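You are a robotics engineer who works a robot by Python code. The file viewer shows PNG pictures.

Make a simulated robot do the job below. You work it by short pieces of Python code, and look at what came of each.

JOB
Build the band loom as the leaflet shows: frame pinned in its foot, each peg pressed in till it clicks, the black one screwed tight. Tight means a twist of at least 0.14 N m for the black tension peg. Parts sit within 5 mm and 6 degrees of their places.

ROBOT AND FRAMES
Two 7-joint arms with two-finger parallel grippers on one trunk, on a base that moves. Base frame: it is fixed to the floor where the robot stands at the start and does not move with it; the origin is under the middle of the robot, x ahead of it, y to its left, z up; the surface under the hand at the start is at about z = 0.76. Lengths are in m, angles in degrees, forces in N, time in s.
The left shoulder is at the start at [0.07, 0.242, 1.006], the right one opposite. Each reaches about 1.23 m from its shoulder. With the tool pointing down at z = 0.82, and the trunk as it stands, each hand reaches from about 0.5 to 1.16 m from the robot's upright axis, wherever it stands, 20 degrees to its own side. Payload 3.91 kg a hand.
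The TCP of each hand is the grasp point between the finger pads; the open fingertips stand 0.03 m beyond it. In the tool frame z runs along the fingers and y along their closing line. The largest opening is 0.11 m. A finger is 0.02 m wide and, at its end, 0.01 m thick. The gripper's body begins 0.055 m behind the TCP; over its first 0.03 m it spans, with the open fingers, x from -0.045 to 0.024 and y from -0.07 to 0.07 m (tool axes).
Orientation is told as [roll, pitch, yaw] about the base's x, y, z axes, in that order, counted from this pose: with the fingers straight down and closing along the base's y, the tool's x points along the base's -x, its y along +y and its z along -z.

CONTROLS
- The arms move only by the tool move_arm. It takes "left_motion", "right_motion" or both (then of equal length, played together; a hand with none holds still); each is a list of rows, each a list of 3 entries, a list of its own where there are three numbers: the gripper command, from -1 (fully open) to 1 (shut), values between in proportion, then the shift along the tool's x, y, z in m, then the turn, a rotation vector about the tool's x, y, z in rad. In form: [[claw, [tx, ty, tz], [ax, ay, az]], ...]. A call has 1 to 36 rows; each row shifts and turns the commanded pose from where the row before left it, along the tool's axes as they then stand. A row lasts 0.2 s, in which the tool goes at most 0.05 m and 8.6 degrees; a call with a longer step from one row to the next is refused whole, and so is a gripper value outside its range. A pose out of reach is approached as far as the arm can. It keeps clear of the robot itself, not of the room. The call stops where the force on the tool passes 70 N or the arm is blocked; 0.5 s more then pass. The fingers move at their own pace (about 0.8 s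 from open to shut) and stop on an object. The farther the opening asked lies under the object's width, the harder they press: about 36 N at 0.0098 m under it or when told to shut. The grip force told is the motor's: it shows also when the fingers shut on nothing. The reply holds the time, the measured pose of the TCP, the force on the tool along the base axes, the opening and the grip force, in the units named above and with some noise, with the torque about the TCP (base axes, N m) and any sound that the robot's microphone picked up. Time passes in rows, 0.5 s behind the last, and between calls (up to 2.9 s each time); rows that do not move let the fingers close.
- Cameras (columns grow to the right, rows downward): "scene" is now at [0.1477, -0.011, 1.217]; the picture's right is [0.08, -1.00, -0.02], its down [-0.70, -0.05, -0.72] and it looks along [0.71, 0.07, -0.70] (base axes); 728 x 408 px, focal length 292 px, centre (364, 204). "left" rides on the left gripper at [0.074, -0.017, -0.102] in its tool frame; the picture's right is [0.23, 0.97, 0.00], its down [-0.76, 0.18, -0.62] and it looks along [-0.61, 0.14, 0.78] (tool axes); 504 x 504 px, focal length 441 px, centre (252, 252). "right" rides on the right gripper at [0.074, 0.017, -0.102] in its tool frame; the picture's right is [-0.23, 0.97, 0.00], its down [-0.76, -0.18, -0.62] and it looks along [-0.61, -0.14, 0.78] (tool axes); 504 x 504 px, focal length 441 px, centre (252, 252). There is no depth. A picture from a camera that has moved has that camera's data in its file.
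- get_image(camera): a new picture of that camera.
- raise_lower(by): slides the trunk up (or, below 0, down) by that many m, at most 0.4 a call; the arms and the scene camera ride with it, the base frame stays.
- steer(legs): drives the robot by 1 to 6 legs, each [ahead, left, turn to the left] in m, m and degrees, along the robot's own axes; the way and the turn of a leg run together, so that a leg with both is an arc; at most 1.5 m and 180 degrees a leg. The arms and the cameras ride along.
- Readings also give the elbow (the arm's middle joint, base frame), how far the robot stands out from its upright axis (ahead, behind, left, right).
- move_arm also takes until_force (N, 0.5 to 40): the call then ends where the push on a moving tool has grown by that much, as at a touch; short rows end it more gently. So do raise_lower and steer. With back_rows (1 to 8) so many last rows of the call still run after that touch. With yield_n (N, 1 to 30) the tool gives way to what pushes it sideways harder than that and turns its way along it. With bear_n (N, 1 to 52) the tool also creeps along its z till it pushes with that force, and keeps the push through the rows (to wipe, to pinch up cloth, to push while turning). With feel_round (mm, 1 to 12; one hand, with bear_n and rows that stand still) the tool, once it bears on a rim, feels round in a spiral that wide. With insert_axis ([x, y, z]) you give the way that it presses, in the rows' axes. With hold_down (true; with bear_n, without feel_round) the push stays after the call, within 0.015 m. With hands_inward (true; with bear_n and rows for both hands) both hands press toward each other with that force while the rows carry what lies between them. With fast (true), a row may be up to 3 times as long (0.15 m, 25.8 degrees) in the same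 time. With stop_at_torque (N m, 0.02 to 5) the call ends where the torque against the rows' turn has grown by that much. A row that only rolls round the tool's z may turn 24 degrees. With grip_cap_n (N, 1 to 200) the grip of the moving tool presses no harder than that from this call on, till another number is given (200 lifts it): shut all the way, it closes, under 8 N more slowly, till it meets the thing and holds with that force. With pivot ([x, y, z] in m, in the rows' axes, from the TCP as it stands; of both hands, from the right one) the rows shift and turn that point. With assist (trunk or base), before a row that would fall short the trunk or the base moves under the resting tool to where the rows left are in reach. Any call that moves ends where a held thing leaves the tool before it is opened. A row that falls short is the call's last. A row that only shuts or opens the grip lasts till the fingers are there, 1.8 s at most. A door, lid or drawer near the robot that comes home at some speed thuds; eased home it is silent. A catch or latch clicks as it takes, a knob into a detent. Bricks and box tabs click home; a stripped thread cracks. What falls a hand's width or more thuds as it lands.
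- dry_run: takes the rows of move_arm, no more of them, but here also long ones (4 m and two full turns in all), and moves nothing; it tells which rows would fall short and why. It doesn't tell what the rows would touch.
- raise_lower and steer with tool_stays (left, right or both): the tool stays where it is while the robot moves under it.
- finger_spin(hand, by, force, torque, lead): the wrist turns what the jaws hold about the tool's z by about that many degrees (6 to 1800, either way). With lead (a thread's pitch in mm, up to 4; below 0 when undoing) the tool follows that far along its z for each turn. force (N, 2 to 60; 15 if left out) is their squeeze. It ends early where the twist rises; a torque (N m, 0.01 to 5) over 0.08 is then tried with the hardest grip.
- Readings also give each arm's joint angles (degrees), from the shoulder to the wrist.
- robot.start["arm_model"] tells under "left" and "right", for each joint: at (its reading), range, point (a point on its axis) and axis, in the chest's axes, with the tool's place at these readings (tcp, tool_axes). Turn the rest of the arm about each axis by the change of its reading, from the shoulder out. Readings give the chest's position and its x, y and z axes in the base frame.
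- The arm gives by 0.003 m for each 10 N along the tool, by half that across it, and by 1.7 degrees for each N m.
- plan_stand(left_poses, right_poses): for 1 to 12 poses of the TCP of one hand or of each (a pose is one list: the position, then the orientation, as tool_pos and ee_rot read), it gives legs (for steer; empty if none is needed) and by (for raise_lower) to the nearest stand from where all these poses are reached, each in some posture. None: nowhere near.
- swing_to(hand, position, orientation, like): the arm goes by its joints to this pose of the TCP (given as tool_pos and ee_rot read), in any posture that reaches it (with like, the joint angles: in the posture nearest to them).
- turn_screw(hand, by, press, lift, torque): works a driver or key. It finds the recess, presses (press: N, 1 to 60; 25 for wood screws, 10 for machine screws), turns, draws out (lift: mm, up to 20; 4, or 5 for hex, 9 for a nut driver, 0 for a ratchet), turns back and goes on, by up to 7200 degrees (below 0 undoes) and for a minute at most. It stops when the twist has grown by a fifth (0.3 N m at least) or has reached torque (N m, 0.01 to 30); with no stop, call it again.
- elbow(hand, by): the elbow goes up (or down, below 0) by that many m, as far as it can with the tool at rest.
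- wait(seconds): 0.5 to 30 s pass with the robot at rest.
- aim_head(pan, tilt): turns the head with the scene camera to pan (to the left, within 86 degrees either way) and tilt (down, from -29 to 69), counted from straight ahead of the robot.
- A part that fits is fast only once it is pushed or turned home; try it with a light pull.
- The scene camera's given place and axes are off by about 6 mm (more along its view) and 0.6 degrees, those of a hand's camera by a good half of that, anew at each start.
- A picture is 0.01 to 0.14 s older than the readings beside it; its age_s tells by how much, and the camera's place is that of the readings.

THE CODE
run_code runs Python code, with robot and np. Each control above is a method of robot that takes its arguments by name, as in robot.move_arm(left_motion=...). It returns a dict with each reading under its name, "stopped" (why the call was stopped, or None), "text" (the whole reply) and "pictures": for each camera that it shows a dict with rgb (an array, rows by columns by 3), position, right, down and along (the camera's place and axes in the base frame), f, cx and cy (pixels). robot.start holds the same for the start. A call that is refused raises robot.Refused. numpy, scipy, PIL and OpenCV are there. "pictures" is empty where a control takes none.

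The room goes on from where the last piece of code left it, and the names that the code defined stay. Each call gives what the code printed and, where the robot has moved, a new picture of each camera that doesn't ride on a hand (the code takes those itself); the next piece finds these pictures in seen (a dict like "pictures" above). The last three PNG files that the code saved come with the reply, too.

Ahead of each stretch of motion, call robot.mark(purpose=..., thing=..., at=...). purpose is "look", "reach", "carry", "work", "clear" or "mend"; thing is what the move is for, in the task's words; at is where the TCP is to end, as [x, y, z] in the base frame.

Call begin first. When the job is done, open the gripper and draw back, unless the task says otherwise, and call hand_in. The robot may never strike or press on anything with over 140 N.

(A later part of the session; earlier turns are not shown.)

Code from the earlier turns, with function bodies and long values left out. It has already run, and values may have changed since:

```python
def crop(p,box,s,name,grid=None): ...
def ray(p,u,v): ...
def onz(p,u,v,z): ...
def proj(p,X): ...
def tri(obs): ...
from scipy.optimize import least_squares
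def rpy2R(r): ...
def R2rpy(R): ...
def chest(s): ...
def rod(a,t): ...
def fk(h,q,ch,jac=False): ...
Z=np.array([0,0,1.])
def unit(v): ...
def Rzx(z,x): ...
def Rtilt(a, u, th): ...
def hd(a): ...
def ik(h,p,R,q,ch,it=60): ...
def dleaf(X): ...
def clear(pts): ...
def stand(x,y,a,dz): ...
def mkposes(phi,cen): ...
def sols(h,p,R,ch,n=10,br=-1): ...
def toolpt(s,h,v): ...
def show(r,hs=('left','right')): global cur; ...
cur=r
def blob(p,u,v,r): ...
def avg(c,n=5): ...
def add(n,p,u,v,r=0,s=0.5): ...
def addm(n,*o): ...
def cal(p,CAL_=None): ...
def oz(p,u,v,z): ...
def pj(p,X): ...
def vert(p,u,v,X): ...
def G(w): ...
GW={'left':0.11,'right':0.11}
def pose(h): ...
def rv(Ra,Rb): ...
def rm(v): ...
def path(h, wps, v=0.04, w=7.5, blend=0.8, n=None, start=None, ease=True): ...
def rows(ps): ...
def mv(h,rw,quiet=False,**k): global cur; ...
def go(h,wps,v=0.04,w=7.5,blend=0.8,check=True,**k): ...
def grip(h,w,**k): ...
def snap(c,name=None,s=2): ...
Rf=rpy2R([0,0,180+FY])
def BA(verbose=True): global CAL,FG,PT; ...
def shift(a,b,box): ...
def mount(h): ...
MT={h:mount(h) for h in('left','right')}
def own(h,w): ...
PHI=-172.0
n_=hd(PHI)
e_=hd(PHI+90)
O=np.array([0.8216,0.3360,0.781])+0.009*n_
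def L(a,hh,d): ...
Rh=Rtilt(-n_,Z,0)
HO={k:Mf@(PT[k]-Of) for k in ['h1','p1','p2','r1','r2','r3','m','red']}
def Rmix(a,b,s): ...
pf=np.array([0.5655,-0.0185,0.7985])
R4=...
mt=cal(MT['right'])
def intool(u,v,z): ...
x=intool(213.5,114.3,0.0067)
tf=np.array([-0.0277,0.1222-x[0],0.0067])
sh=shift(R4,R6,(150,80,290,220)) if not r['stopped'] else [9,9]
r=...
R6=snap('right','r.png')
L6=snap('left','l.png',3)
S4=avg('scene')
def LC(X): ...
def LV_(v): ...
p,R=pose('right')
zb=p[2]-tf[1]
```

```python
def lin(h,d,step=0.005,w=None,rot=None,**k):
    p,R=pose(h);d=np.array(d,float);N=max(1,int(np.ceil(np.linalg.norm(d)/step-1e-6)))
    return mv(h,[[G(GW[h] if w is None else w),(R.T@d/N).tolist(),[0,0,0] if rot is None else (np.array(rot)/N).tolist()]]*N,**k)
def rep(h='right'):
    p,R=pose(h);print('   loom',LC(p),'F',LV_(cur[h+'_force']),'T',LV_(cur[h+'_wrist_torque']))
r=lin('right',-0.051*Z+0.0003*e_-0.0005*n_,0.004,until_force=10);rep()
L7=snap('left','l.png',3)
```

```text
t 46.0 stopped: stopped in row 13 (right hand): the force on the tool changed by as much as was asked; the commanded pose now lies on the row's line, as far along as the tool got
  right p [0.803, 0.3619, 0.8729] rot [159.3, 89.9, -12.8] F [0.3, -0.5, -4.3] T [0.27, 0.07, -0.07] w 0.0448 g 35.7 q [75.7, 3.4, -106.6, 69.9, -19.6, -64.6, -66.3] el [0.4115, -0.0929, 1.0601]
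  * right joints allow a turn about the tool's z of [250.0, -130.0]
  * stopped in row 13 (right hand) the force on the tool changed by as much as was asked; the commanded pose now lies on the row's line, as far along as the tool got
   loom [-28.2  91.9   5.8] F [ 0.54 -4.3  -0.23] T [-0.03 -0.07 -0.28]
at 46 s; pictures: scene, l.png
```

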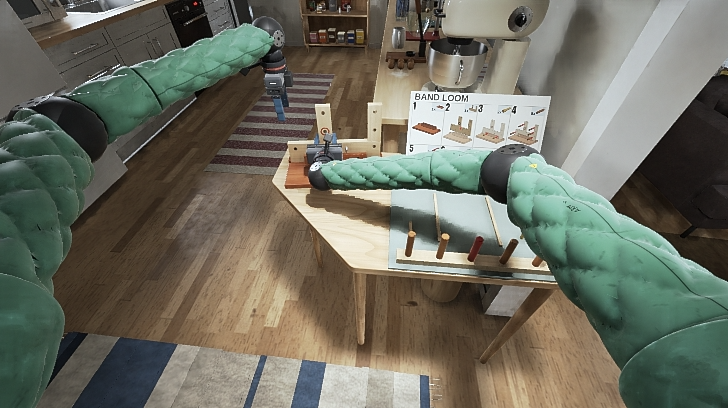

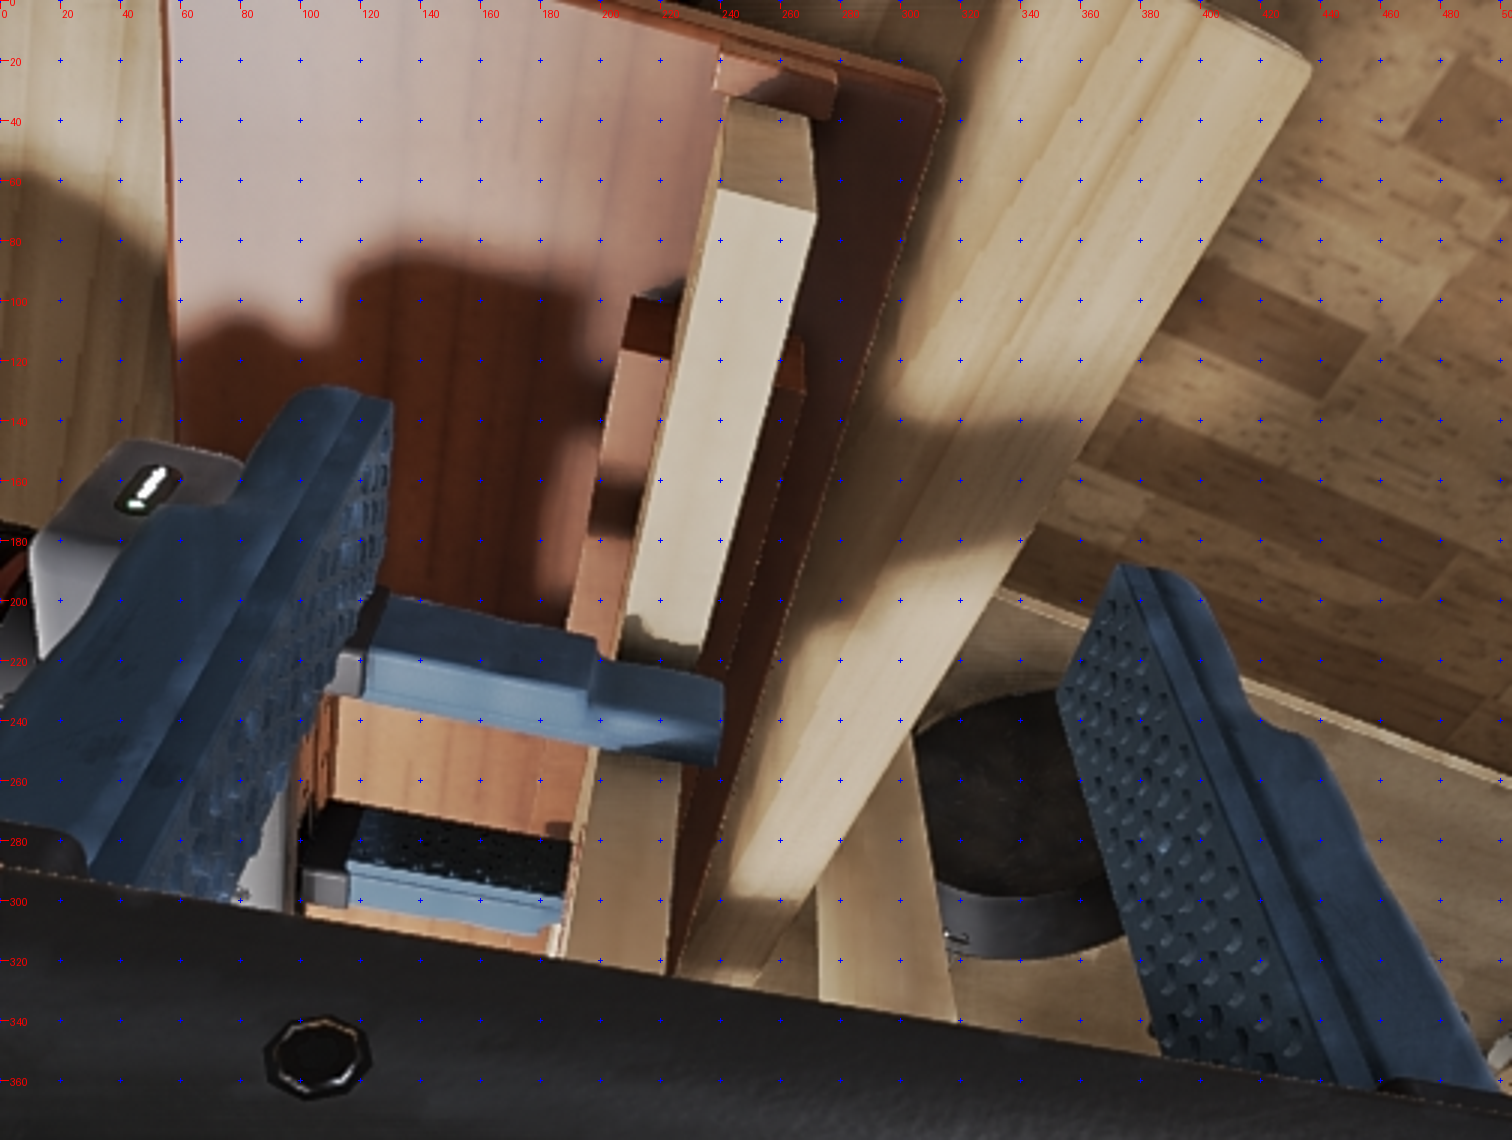

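```python
def go2(wl,wr,v=0.04,w=7.5,blend=1.0,**k):
    global cur
    n=max(len(path('left',wl,v,w,blend)),len(path('right',wr,v,w,blend)))-1
    a,b=rows(path('left',wl,v,w,blend,n)),rows(path('right',wr,v,w,blend,n))
    d=robot.dry_run(left_motion=a,right_motion=b)
    if 'every row is in reach' not in d['text']: raise RuntimeError(d['text'])
    r=robot.move_arm(left_motion=a,right_motion=b,**k);GW['left']=(1-a[-1][0])*.055;GW['right']=(1-b[-1][0])*.055;show(r);return r
PINT=np.array([0.0065,0,0.0324]);PINA=np.array([0.5,0,0.8660])
Rp1=Rtilt(-Z,hd(-8),30);hu=np.r_[PT['pin1'][:2],0.8097];pp1=hu-Rp1@PINT;print(PT['pin1'],pp1)
robot.mark(purpose='clear',thing='frame',at=L(-.028,.10,.075).tolist())
grip('right',0.065)
p,R=pose('right');RL=rpy2R([0,0,PHI])
go('right',[(p+0.065*n_+0.005*Z,R)])
robot.mark(purpose='reach',thing='first pin',at=pp1.tolist())
pl=pose('left')[0]
r=go2([(L(-.12,.262,-.009),Rmix(pose('left')[1],RL,.35)),(L(-.028,.262,-.010),RL,0.07)],[([0.60,0.05,0.94],Rmix(R,Rp1,.55),0.05),(pp1+0.075*Z,Rp1,0.04),(pp1+0.035*Z,Rp1)])
R7=snap('right','r.png',3);L8=snap('left','l.png');print(pj(R7,PT['pin1']),pj(R7,np.r_[PT['pin1'][:2],0.767]))
```

```text
[ 0.5136 -0.236   0.824 ] [ 0.5241 -0.2375  0.841 ]
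t 46.5 stopped: None
  right p [0.8031, 0.3617, 0.8729] rot [95.5, 89.5, -76.8] F [-0.8, 0.2, 0.0] T [-0.02, 0.01, 0.0] w 0.0645 g 0.1 q [75.7, 3.4, -106.7, 69.8, -19.4, -64.5, -66.7] el [0.4103, -0.0877, 1.0611]
  * left_mean force [0.14, 0.15, 0.27]
  * right_mean force [0.18, -0.09, -1.0]
  * right joints allow a turn about the tool's z of [250.0, -130.0]
t 47.6 stopped: None
  right p [0.7397, 0.3519, 0.8782] rot [91.2, 89.5, -81.0] F [0.6, -0.4, -0.3] T [-0.01, 0.01, -0.02] w 0.0645 g 0.1 q [75.9, 7.0, -107.1, 81.1, -19.4, -72.0, -68.9] el [0.4137, -0.122, 1.0662]
  * right joints allow a turn about the tool's z of [250.0, -130.0]
t 52.4 stopped: None
  left p [0.8181, 0.3623, 1.0425] rot [-0.4, -0.1, -171.8] F [0.0, 0.0, 1.2] T [0.03, 0.0, -0.01] w 0.0715 g 0.0 q [87.4, 29.0, -81.2, 65.1, 84.2, -95.7, -136.2] el [0.382, 0.6208, 1.1911]
  right p [0.5246, -0.2377, 0.8744] rot [0.1, -30.0, 172.1] F [-0.3, 0.0, 0.3] T [-0.02, 0.05, 0.0] w 0.0399 g 0.0 q [84.6, 57.1, -100.3, 95.8, 106.8, -96.1, -134.2] el [0.2118, -0.5247, 1.1719]
  * left joints allow a turn about the tool's z of [30.0, -310.0]
  * right joints allow a turn about the tool's z of [320.0, -30.0]
[231.0199 107.9163] [216.8341  -8.4356]
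at 52 s; pictures: scene, r.png, l.png
```

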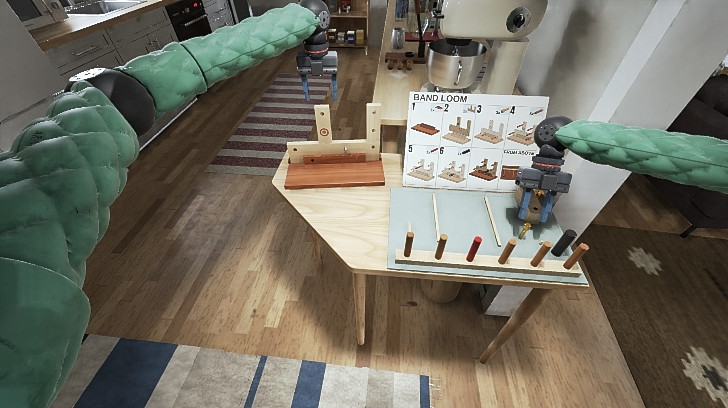

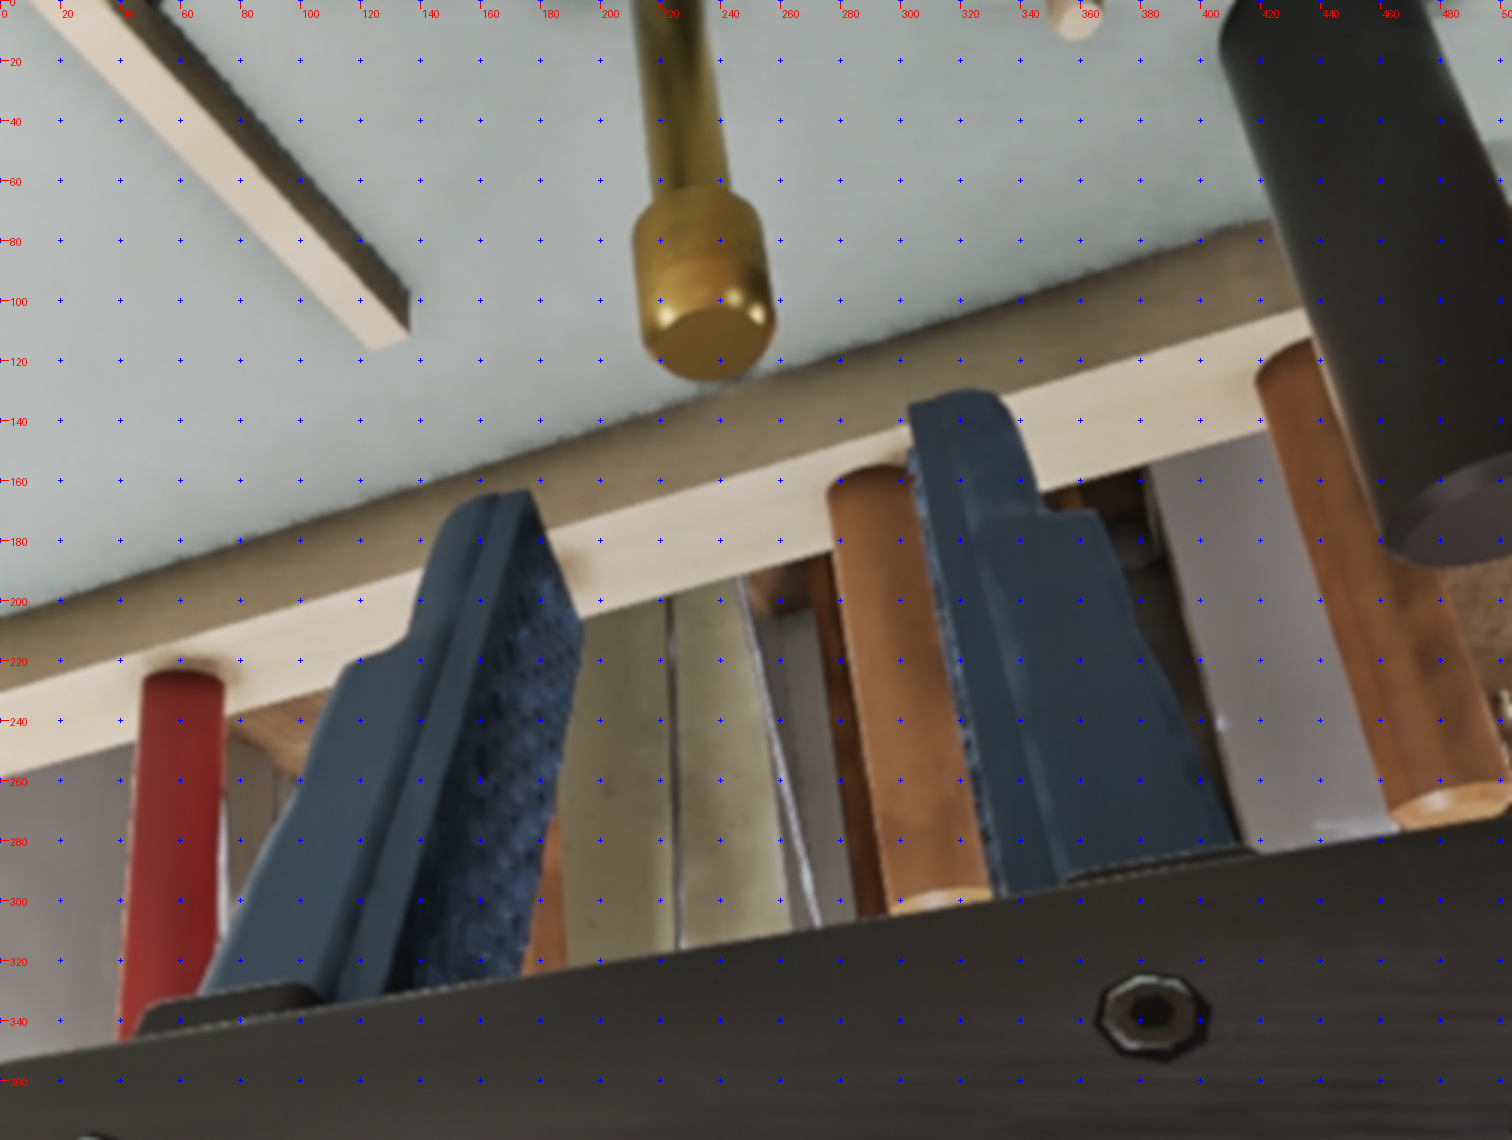

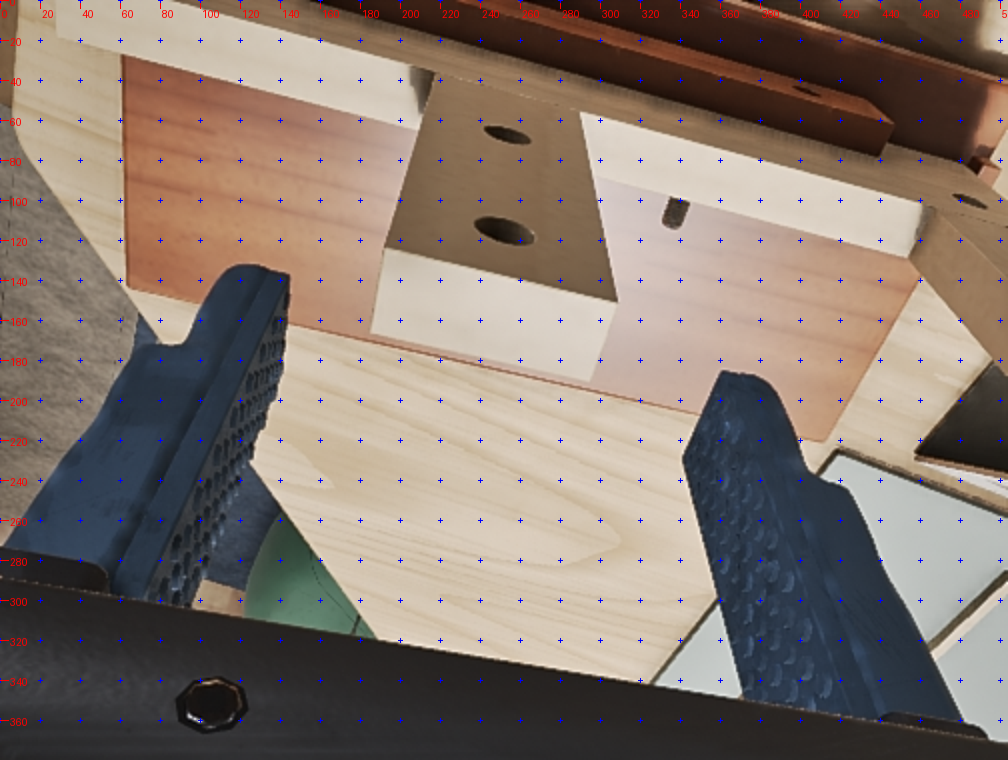

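```python
print([LC(oz(L8,u,v,0.781+0.2115)) for u,v in [(192.5,123.3),(309,151),(295,190),(185,165.7)]])
print(oz(R7,236.3,114,0.824),oz(R7,236.3,114,0.826))
add('pin1',R7,236.3,114)
BA(False)
for n in ['pin1','pin2','red','peg1','peg4','blk','b1']: print(n,PT[n])
print(pj(R7,PT['pin1']),vert(R7,232,75,PT['pin1']),vert(R7,61,229,PT['peg3']),pj(R7,PT['peg4']),pj(R7,PT['peg5']),pj(R7,PT['blk']))
p,R=pose('right');print(R.T@(R7['position']-p))
```

```text
[array([-50.1, 211.5, -17.7]), array([ -6.4, 211.5, -17.5]), array([ -6.5, 211.5,  -0.3]), array([-50.3, 211.5,  -0.4])]
[ 0.5099 -0.2365  0.824 ] [ 0.5122 -0.2372  0.826 ]
rms 0.3747602403123232 FG [-0.0003  0.0005 -0.0008]
scene [-0.0038  0.0076 -0.0044 -0.008  -0.0007  0.0015 -0.0001] sd [0.0012 0.0015 0.0014 0.0021 0.0016 0.0015 0.0021]
left [ 0.0002  0.0004 -0.0009  0.0029  0.0015 -0.0063  0.0003] sd [0.0005 0.0008 0.0012 0.0029 0.0025 0.002  0.0029]
right [ 0.0033  0.0028  0.0038 -0.0021 -0.0058  0.0021  0.0004] sd [0.0004 0.0007 0.0012 0.0021 0.0018 0.0015 0.0024]
pin1 [ 0.5124 -0.2365  0.826 ]
pin2 [ 0.6504 -0.3163  0.8258]
red [ 0.5969 -0.0196  0.7934]
peg1 [0.4184 0.0853 0.8699]
peg4 [ 0.4147 -0.1549  0.87  ]
blk [ 0.4709 -0.3205  0.8486]
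b1 [ 0.5914 -0.2872  0.8117]
[234.5925 113.7178] (np.float64(0.8087412775464328), array([-2.2,  0.3])) (np.float64(0.7881218901584559), array([-1. , -0.1])) [171.8105 327.5177] [312.5616 299.31  ] [499.9743 160.2718]
[ 0.0738  0.0181 -0.1022]
at 52 s; pictures: none, as the robot has not moved
```

```python
robot.mark(purpose='reach',thing='frame (steady its middle post)',at=L(-.0283,.205,-.0105).tolist())
r=go('left',[(L(-.0283,.205,-.0105),RL)],v=0.025);rep('left')
grip('left',0);rep('left')
hu=np.array([0.5122,-0.2372,0.8095]);pp1=hu-Rp1@PINT
robot.mark(purpose='reach',thing='first pin',at=pp1.tolist())
r=go('right',[(pp1,Rp1,0.03)],v=0.015);R8=snap('right','a.png');print(pp1)
```

```text
t 53.7 stopped: None
  left p [0.8201, 0.363, 0.9859] rot [-0.1, -0.3, -172.3] F [-1.0, -0.7, 0.0] T [-0.04, 0.01, 0.0] w 0.0715 g 0.1 q [83.8, 29.0, -81.2, 64.7, 82.5, -92.6, -137.2] el [0.3804, 0.6217, 1.1598]
  * left joints allow a turn about the tool's z of [30.0, -310.0]
   loom [-26.9 204.9 -11.3] F [0.55 0.   1.09] T [-0.02  0.    0.04]
t 54.8 stopped: None
  left p [0.8201, 0.363, 0.9861] rot [0.2, 0.1, -172.3] F [-0.5, 0.3, 2.1] T [-0.02, 0.04, 0.04] w 0.0447 g 35.7 q [83.8, 29.2, -81.0, 65.0, 82.2, -92.3, -137.0] el [0.3786, 0.6226, 1.1616]
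  * left_mean force [0.07, 0.37, 1.29]
  * right_mean force [0.06, -0.05, 0.04]
  * left joints allow a turn about the tool's z of [30.0, -310.0]
   loom [-26.9 205.1 -11.3] F [-0.37  2.1   0.45] T [-0.04  0.04  0.01]
t 56.1 stopped: None
  right p [0.5226, -0.237, 0.8415] rot [-0.1, -30.2, 172.1] F [-0.4, -0.3, 0.6] T [-0.01, 0.0, 0.0] w 0.0314 g 0.0 q [82.1, 56.5, -100.3, 94.6, 105.4, -94.3, -135.2] el [0.2149, -0.5239, 1.156]
  * right joints allow a turn about the tool's z of [320.0, -30.0]
[ 0.5227 -0.2387  0.8408]
at 56 s; pictures: scene, a.png
```

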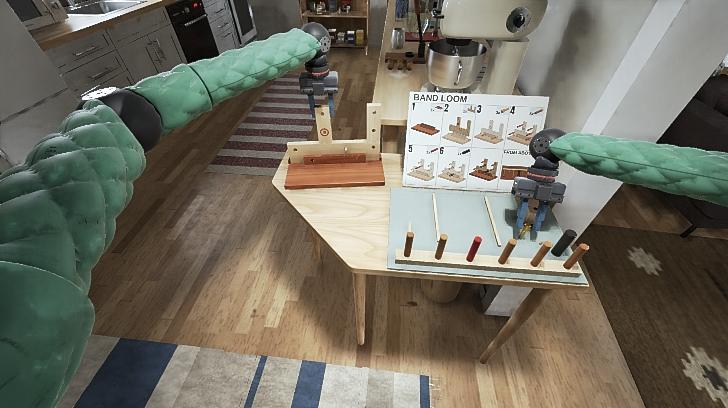

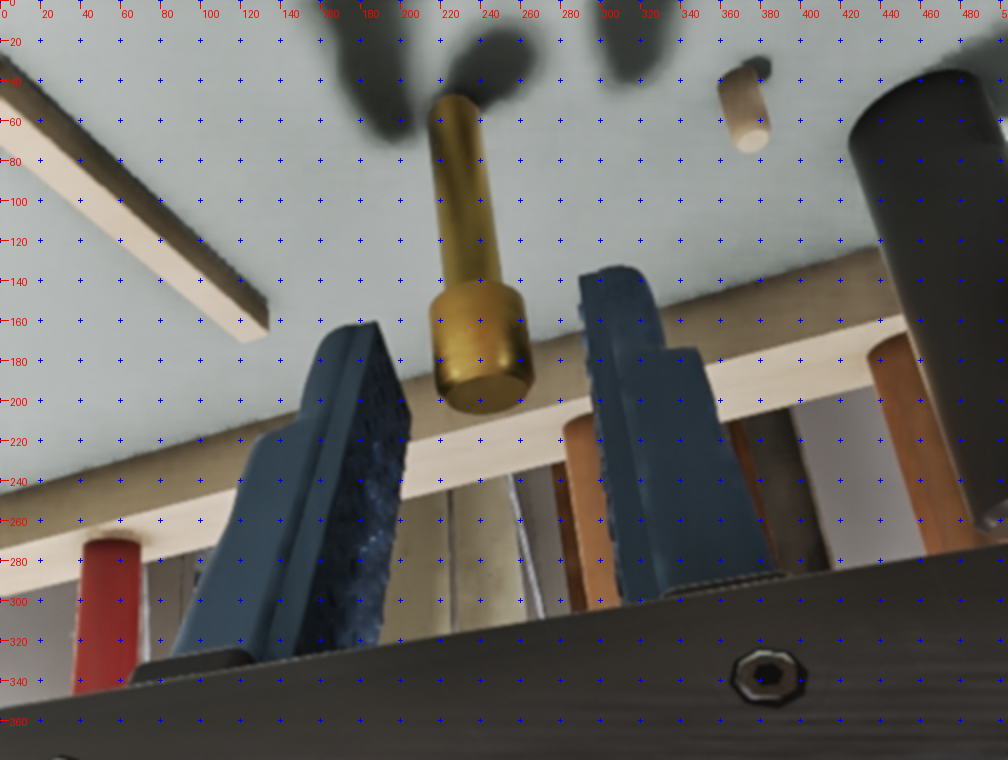

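```python
mt=cal(MT['right'])
print([proj(mt,PINT+s*PINA) for s in (-0.0165,0,0.042)])
grip('right',0);R9=snap('right','a.png');pg1=pose('right')
Ri=Rtilt(-n_,Z,30)
def pinpose(a,d): return L(a,0.018,d+0.042)-Ri@PINT   # d: the tip's distance from the frame's face
robot.mark(purpose='carry',thing='first pin',at=pinpose(-.08,0.024).tolist())
p,R=pose('right')
if 0.012<cur['right_gripper_width']<0.018:
    r=go('right',[(p+0.045*Z,R),([0.62,0.22,0.885],Rmix(R,Ri,.8)),(pinpose(-.08,0.05)+0.012*Z,Ri),(pinpose(-.08,0.024)+0.002*Z,Ri)],0.04,7,1.2);rep()
R10=snap('right','r.png',3);L9=snap('left','l.png')
```

```text
[array([246.1492, 197.5728]), array([240.7287, 153.5009]), array([228.8086,  56.5825])]
t 56.8 stopped: None
  right p [0.5225, -0.2369, 0.8415] rot [0.0, -30.3, 172.2] F [0.1, 0.5, 0.5] T [0.01, 0.04, -0.02] w 0.0148 g 36.1 q [82.1, 56.5, -100.3, 94.5, 105.5, -94.3, -135.2] el [0.2149, -0.5239, 1.156]
  * left_mean force [0.41, 0.34, 2.52]
  * right_mean force [-0.1, 0.12, -0.02]
  * right joints allow a turn about the tool's z of [320.0, -30.0]
t 61.9 stopped: None
  right p [0.7061, 0.398, 0.8141] rot [0.0, 60.1, -172.2] F [-0.1, -0.1, -0.3] T [0.03, 0.01, 0.01] w 0.0147 g 36.2 q [77.1, 2.7, -105.9, 79.2, 14.5, -65.9, -81.8] el [0.4143, -0.0793, 1.0768]
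  * right joints allow a turn about the tool's z of [200.0, -120.0]
   loom [-77.5  33.1  96.7] F [ 0.09 -0.3   0.11] T [-0.01  0.01 -0.03]
at 62 s; pictures: scene, a.png, r.png, l.png
```

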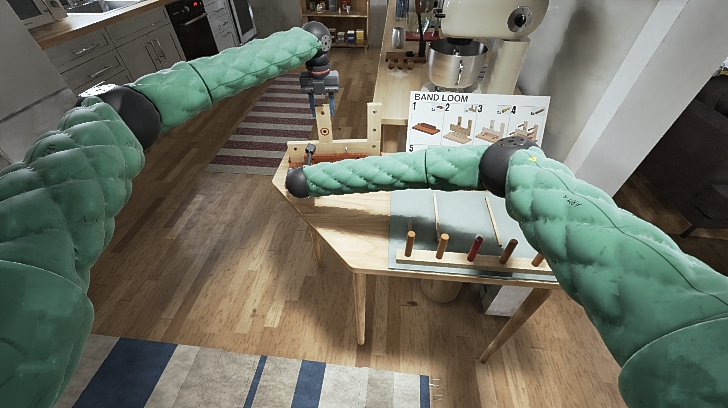

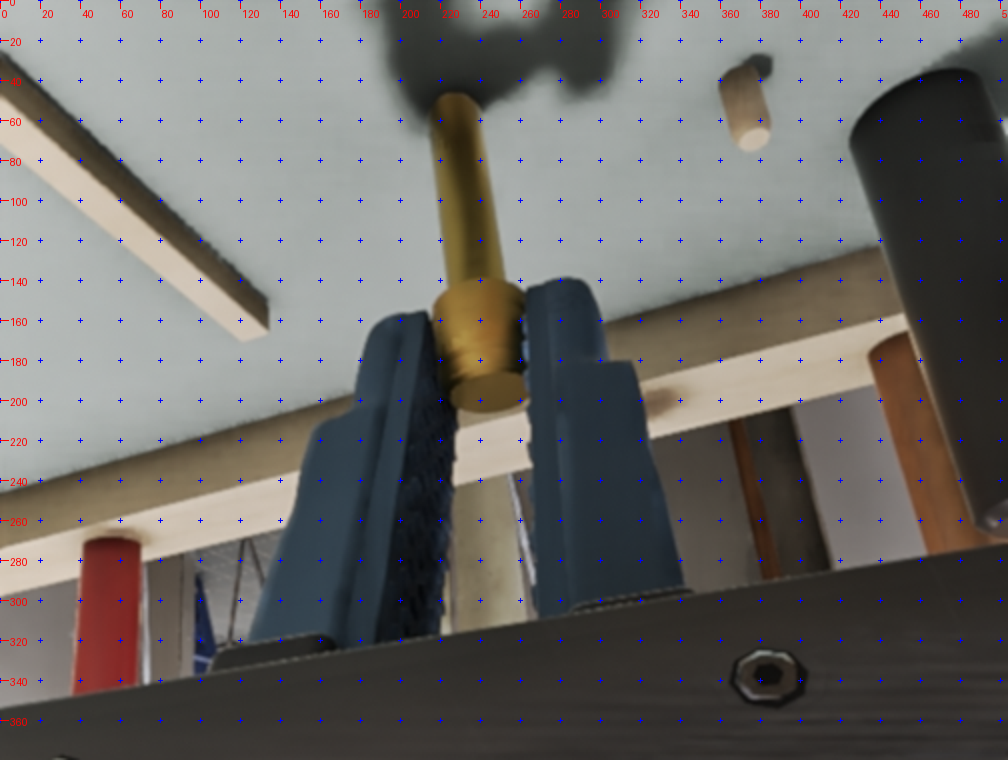

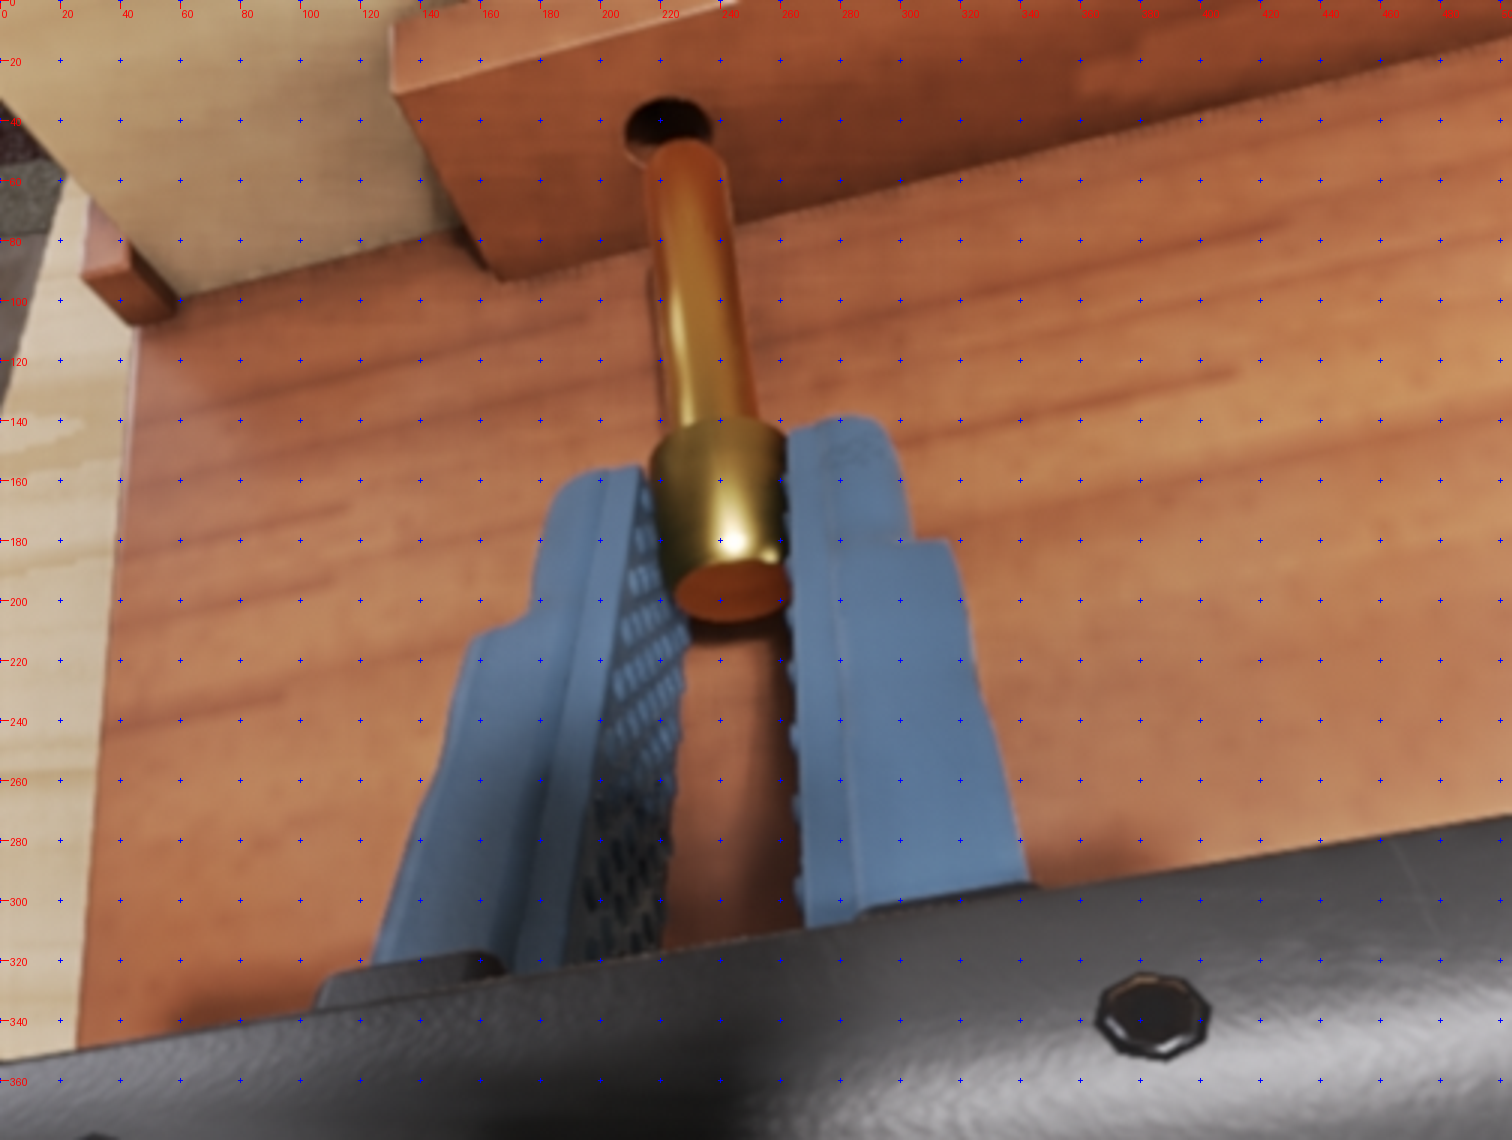

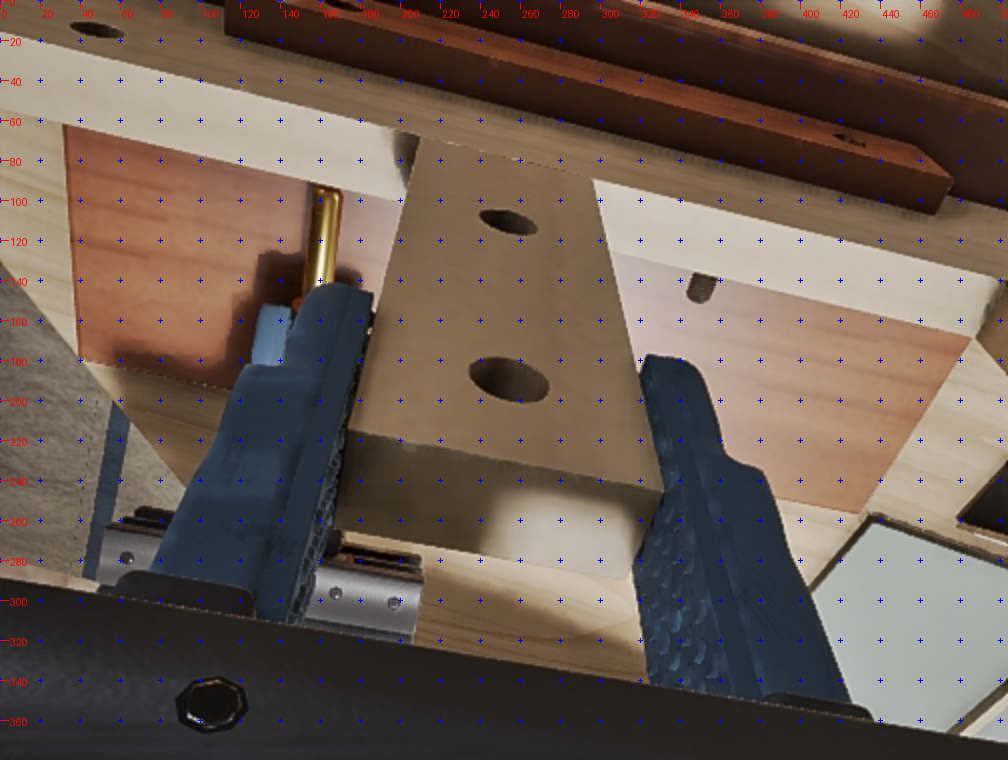

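```python
def onface(p,u,v,d=0):
    o,dd=ray(cal(p),u,v);return o+dd*((O+d*n_-o)@n_)/(dd@n_)
def camof(h):
    p,R=pose(h);m=cal(MT[h]);q=dict(m);q.update(position=p+R@m['position'],right=R@m['right'],down=R@m['down'],along=R@m['along']);return q
def fitoff(c,obs,sig=(5,2,3)):
    f=lambda x:np.r_[np.concatenate([proj(c,L(*(np.array(m)+x)/1000))-[u,v] for m,u,v in obs])/0.6,x/np.array(sig)]
    s=least_squares(f,np.zeros(3));print('off',np.round(s.x,1),'res',np.round(s.fun[:-3]*.6,1));return s.x
c=camof('right')
off=fitoff(c,[((-110,35,12.3),131,31),((-110,0,12.3),167,94),((-80,18,12.3),222.7,43.7),((-160,0,0),59.5,100)])
print(LC(onface(R10,222.7,43.7,0.0123)),LC(onface(R10,131,31,0.0123)),LC(onface(R10,167,94,0.0123)),LC(onface(R10,500,12.5,0.0123)))
p,R=pose('right');print('tip',LC(p+R@(PINT+0.0425*PINA)),LV_(R@PINA*57.3))
pg,Rg_=pg1;print(Rg_.T@(np.array([0.5122,-0.2372,0.767])-pg),Rg_.T@-Z)
crop(R10,(190,20,270,90),12,'a.png',10)
```

```text
off [0.6 0.9 0.8] res [-1.8 -2.  -0.3  1.3  0.4  1.3  2.2 -0.3]
[-78.8  17.8  12.3] [-108.5   33.2   12.3] [-108.3   -0.1   12.3] [26.  -0.7 12.3]
tip [-77.2  22.7  22.9] [  0.2   0.1 -57.3]
[0.0288 0.0017 0.0695] [0.5045 0.     0.8634]
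at 62 s; pictures: a.png
```

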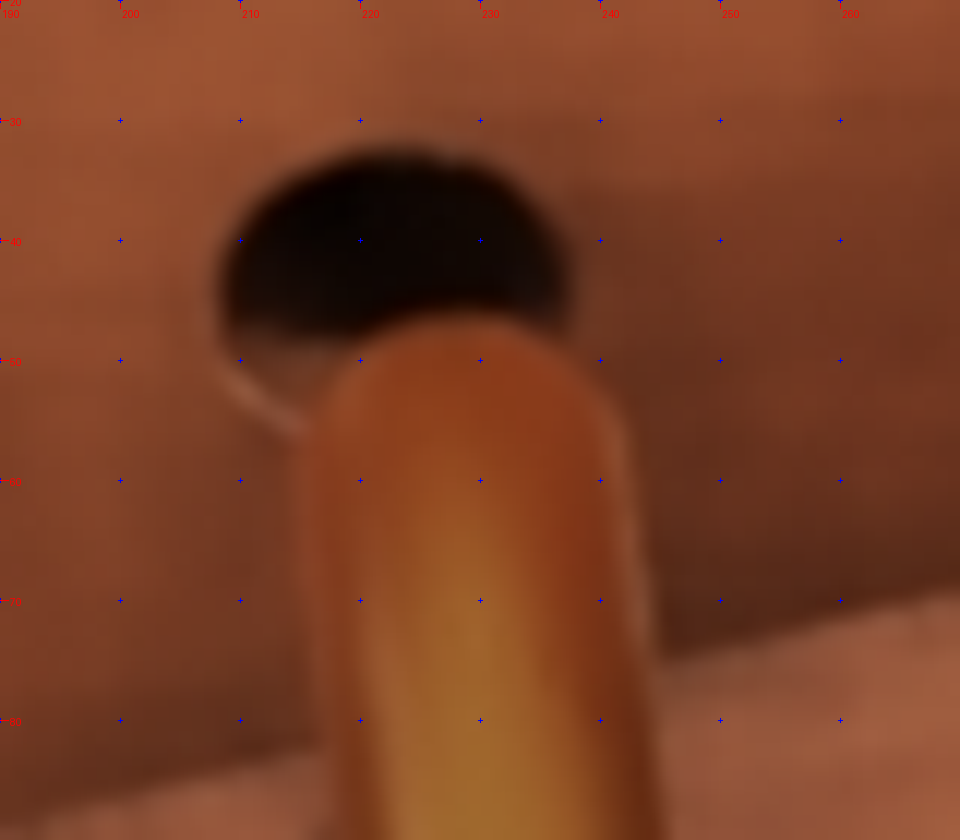

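```python
robot.mark(purpose='work',thing='frame (hold it down in its foot)',at=cur['left_tool_pos'])
r=mv('left',[[1,[0,0,0],[0,0,0]]]*2,bear_n=22,hold_down=True);rep('left')
robot.mark(purpose='work',thing='first pin',at=pinpose(-.08,-0.030).tolist())
r=lin('right',-0.0018*e_-0.0051*Z-0.006*n_,0.005);rep()
R11=snap('right');crop(R11,(120,0,300,120),8,'a.png',10)
print(LC(onface(R11,*blob(R11,224,50,22),0.0123)))
```

```text
t 62.5 stopped: None
  left p [0.8196, 0.3647, 0.9855] rot [0.2, 0.1, -172.3] F [0.2, -1.5, 20.5] T [0.03, 0.14, 0.01] w 0.0447 g 36.1 q [84.3, 29.0, -81.9, 64.8, 82.8, -92.1, -136.9] el [0.3805, 0.6201, 1.1642]
  * left_mean force [0.22, -2.72, 12.87]
  * left_still pressing with 22
  * right_mean force [0.38, 0.27, -1.0]
  * left joints allow a turn about the tool's z of [30.0, -310.0]
   loom [-28.7 204.5 -11. ] F [ 1.51 20.5   0.01] T [-0.13  0.01 -0.05]
t 63.4 stopped: None
  right p [0.7128, 0.4011, 0.8074] rot [0.1, 60.1, -172.2] F [-0.2, 0.0, -0.2] T [-0.02, 0.02, 0.0] w 0.0147 g 36.0 q [76.7, 2.1, -105.9, 77.6, 14.4, -64.9, -82.0] el [0.4163, -0.0752, 1.0746]
  * left_still pressing with 22
  * right joints allow a turn about the tool's z of [200.0, -120.0]
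   loom [-79.6  26.4  89.7] F [-0.03 -0.2   0.2 ] T [-0.02  0.    0.02]
[-79.1  19.3  12.3]
at 63 s; pictures: scene, a.png
```

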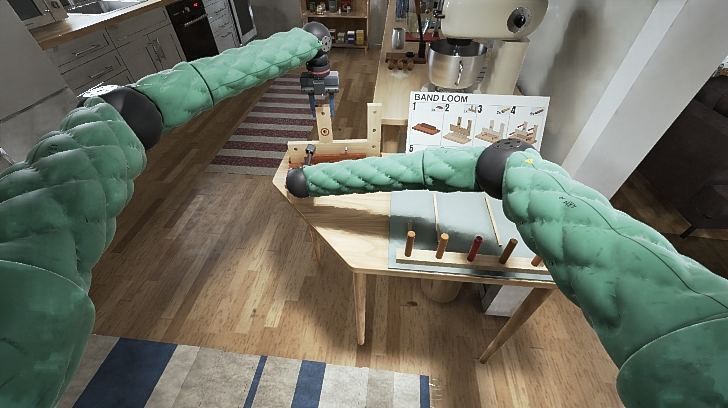

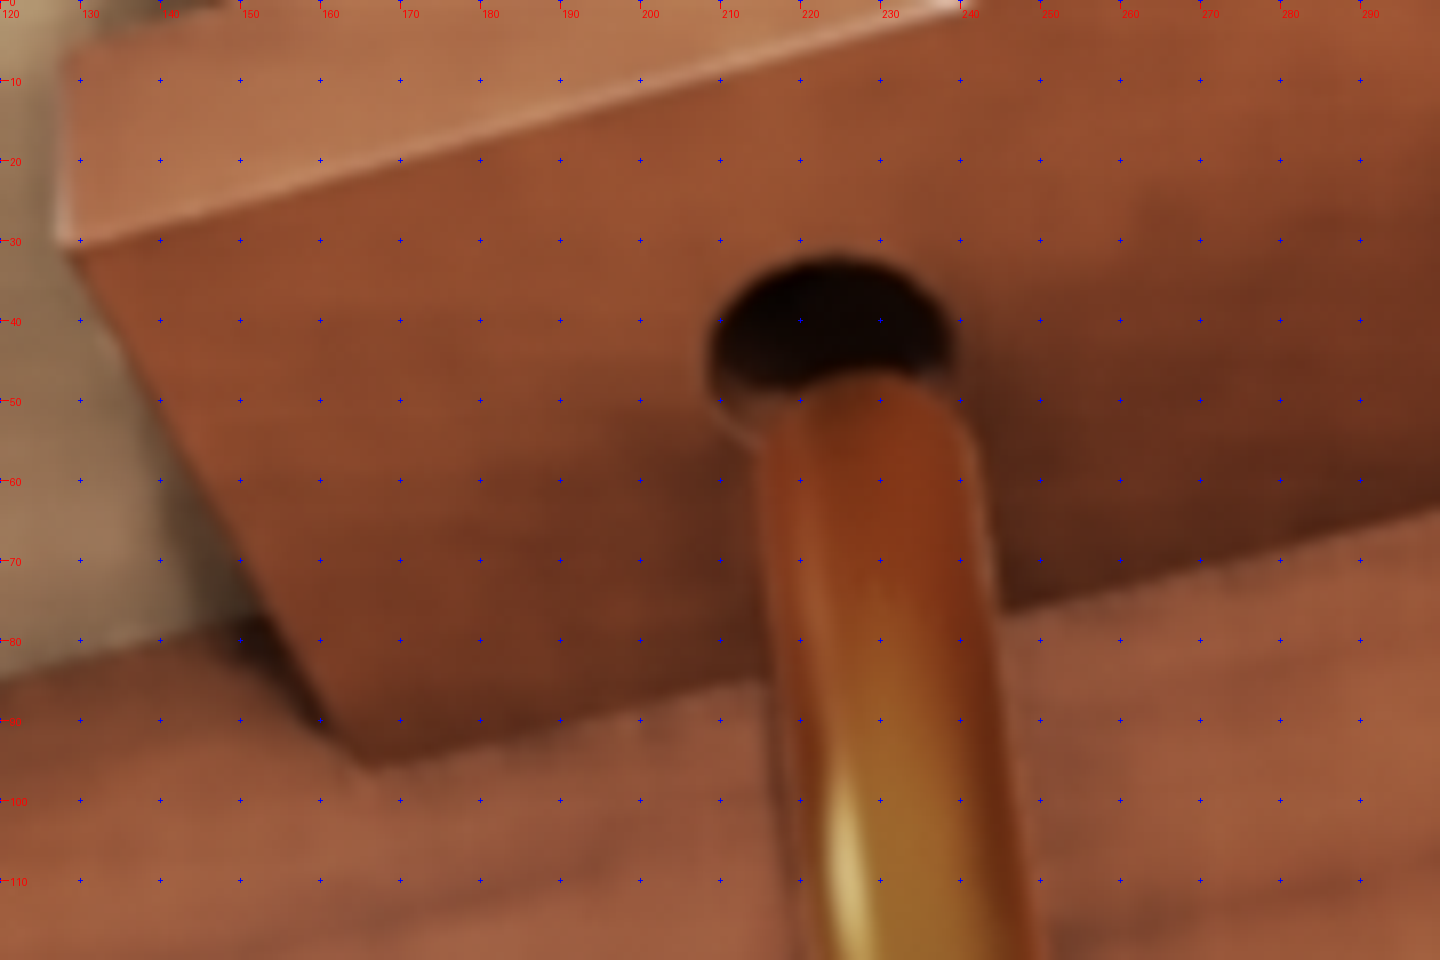

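```python
def steps(h,ds,**k):
    p,R=pose(h);return mv(h,[[G(GW[h]),(R.T@np.array(d)).tolist(),[0,0,0]] for d in ds],**k)
print(LC(onface(R11,224,44.3,0.0123)),LC(R11['position']-pose('right')[1]@MT['right']['position']))
r=steps('right',[0.0008*Z-0.0004*e_-0.001*n_]+[-0.003*n_]*16,until_force=10);rep()
R12=snap('right','r.png')
```

```text
[-79.4  18.   12.3] [-78.8  26.5  90.2]
t 67.0 stopped: None
  right p [0.7582, 0.408, 0.8089] rot [0.1, 59.9, -172.1] F [-10.0, -0.8, -1.0] T [0.03, 0.15, -0.02] w 0.0148 g 36.2 q [76.5, -0.2, -105.1, 69.6, 16.1, -59.6, -84.8] el [0.4116, -0.0576, 1.0709]
  * left_still pressing with 22
  * right joints allow a turn about the tool's z of [200.0, -120.0]
   loom [-80.1  27.9  43.8] F [-0.6  -1.   10.01] T [-0.14 -0.02 -0.05]
at 67 s; pictures: scene, r.png
```

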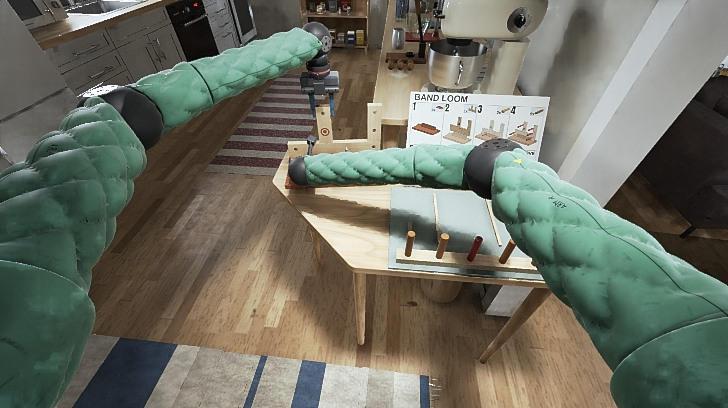

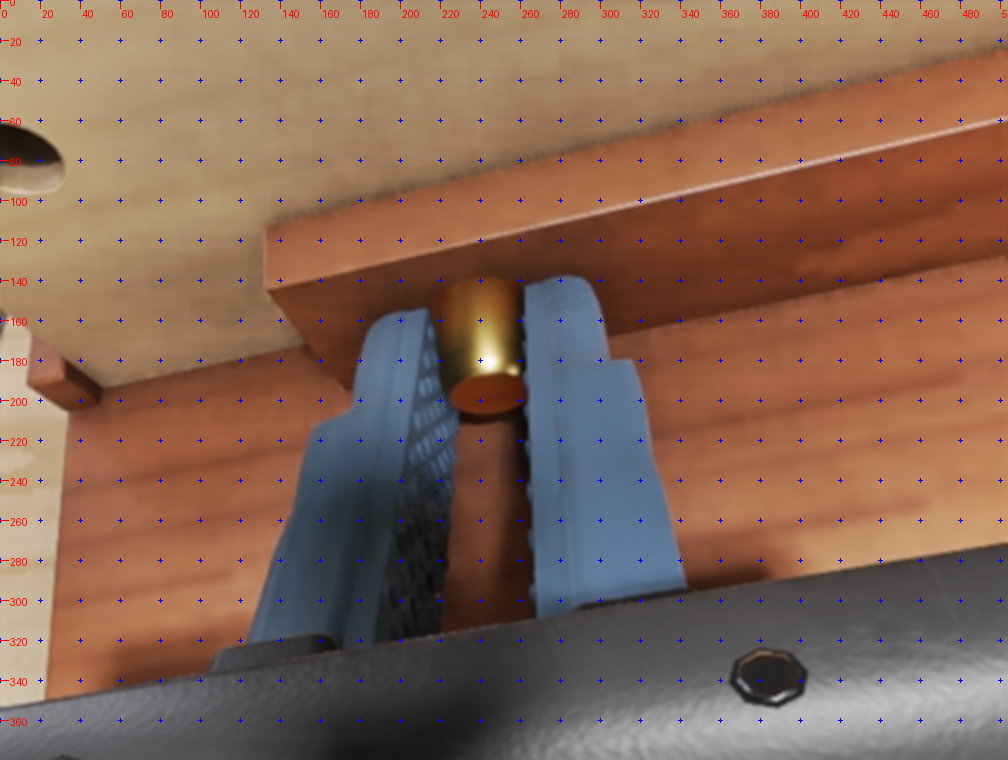

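```python
print([l for l in r['text'].split('\n') if not l.startswith(('left_','right_'))]);rep('left')
r=steps('right',[-0.001*n_]*3);rep();rep('left')
r=steps('right',[0.0025*n_]*2+[0.001*n_]*2+[0*n_]*2);rep()
R13=snap('right','r.png')
```

```text
['time: 67.0', "right joints allow a turn about the tool's z of: [200.0, -120.0]", 'trunk travel left (down, up): [-0.652, 0.288]', 'robot x, y, heading: [-0.182, 0.1508, -0.2]', 'stands out: [1.096, 0.27, 0.562, 0.314]', 'chest position: [-0.1705, 0.1514, 1.2097]', 'chest axes: [[1.0, -0.0012, -0.0084], [0.0012, 1.0, -0.0016], [0.0084, 0.0016, 1.0]]', 'head pan, tilt: [4.8, 43.7]']
   loom [-28.7 204.5 -11.1] F [ 2.66 20.3   0.47] T [-0.21  0.05 -0.09]
t 67.8 stopped: None
  right p [0.7583, 0.408, 0.809] rot [0.2, 59.8, -172.1] F [-16.7, -2.9, -0.4] T [0.03, 0.16, -0.02] w 0.0148 g 35.6 q [76.5, -0.3, -105.0, 69.4, 16.3, -59.5, -85.0] el [0.4113, -0.0541, 1.0715]
  * left_still pressing with 22
  * right joints allow a turn about the tool's z of [200.0, -120.0]
   loom [-80.1  28.   43.7] F [ 0.55 -0.4  16.94] T [-0.15 -0.02 -0.05]
   loom [-28.7 204.5 -11.1] F [ 1.27 20.7  -1.13] T [-0.17  0.03 -0.17]
t 69.1 stopped: None
  right p [0.7572, 0.4088, 0.8097] rot [-0.1, 60.2, -171.9] F [0.5, 2.6, -0.8] T [0.03, 0.06, 0.17] w 0.0147 g 36.1 q [77.0, -0.1, -105.7, 70.0, 16.1, -59.5, -84.1] el [0.4149, -0.0565, 1.0735]
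  * left_mean force [-2.16, -0.96, 22.22]
  * left_still pressing with 22
  * right_mean force [0.28, 2.66, -0.14]
  * right joints allow a turn about the tool's z of [200.0, -120.0]
   loom [-81.1  28.7  44.6] F [-2.51 -0.8  -0.86] T [-0.06  0.17 -0.04]
at 69 s; pictures: scene, r.png
```

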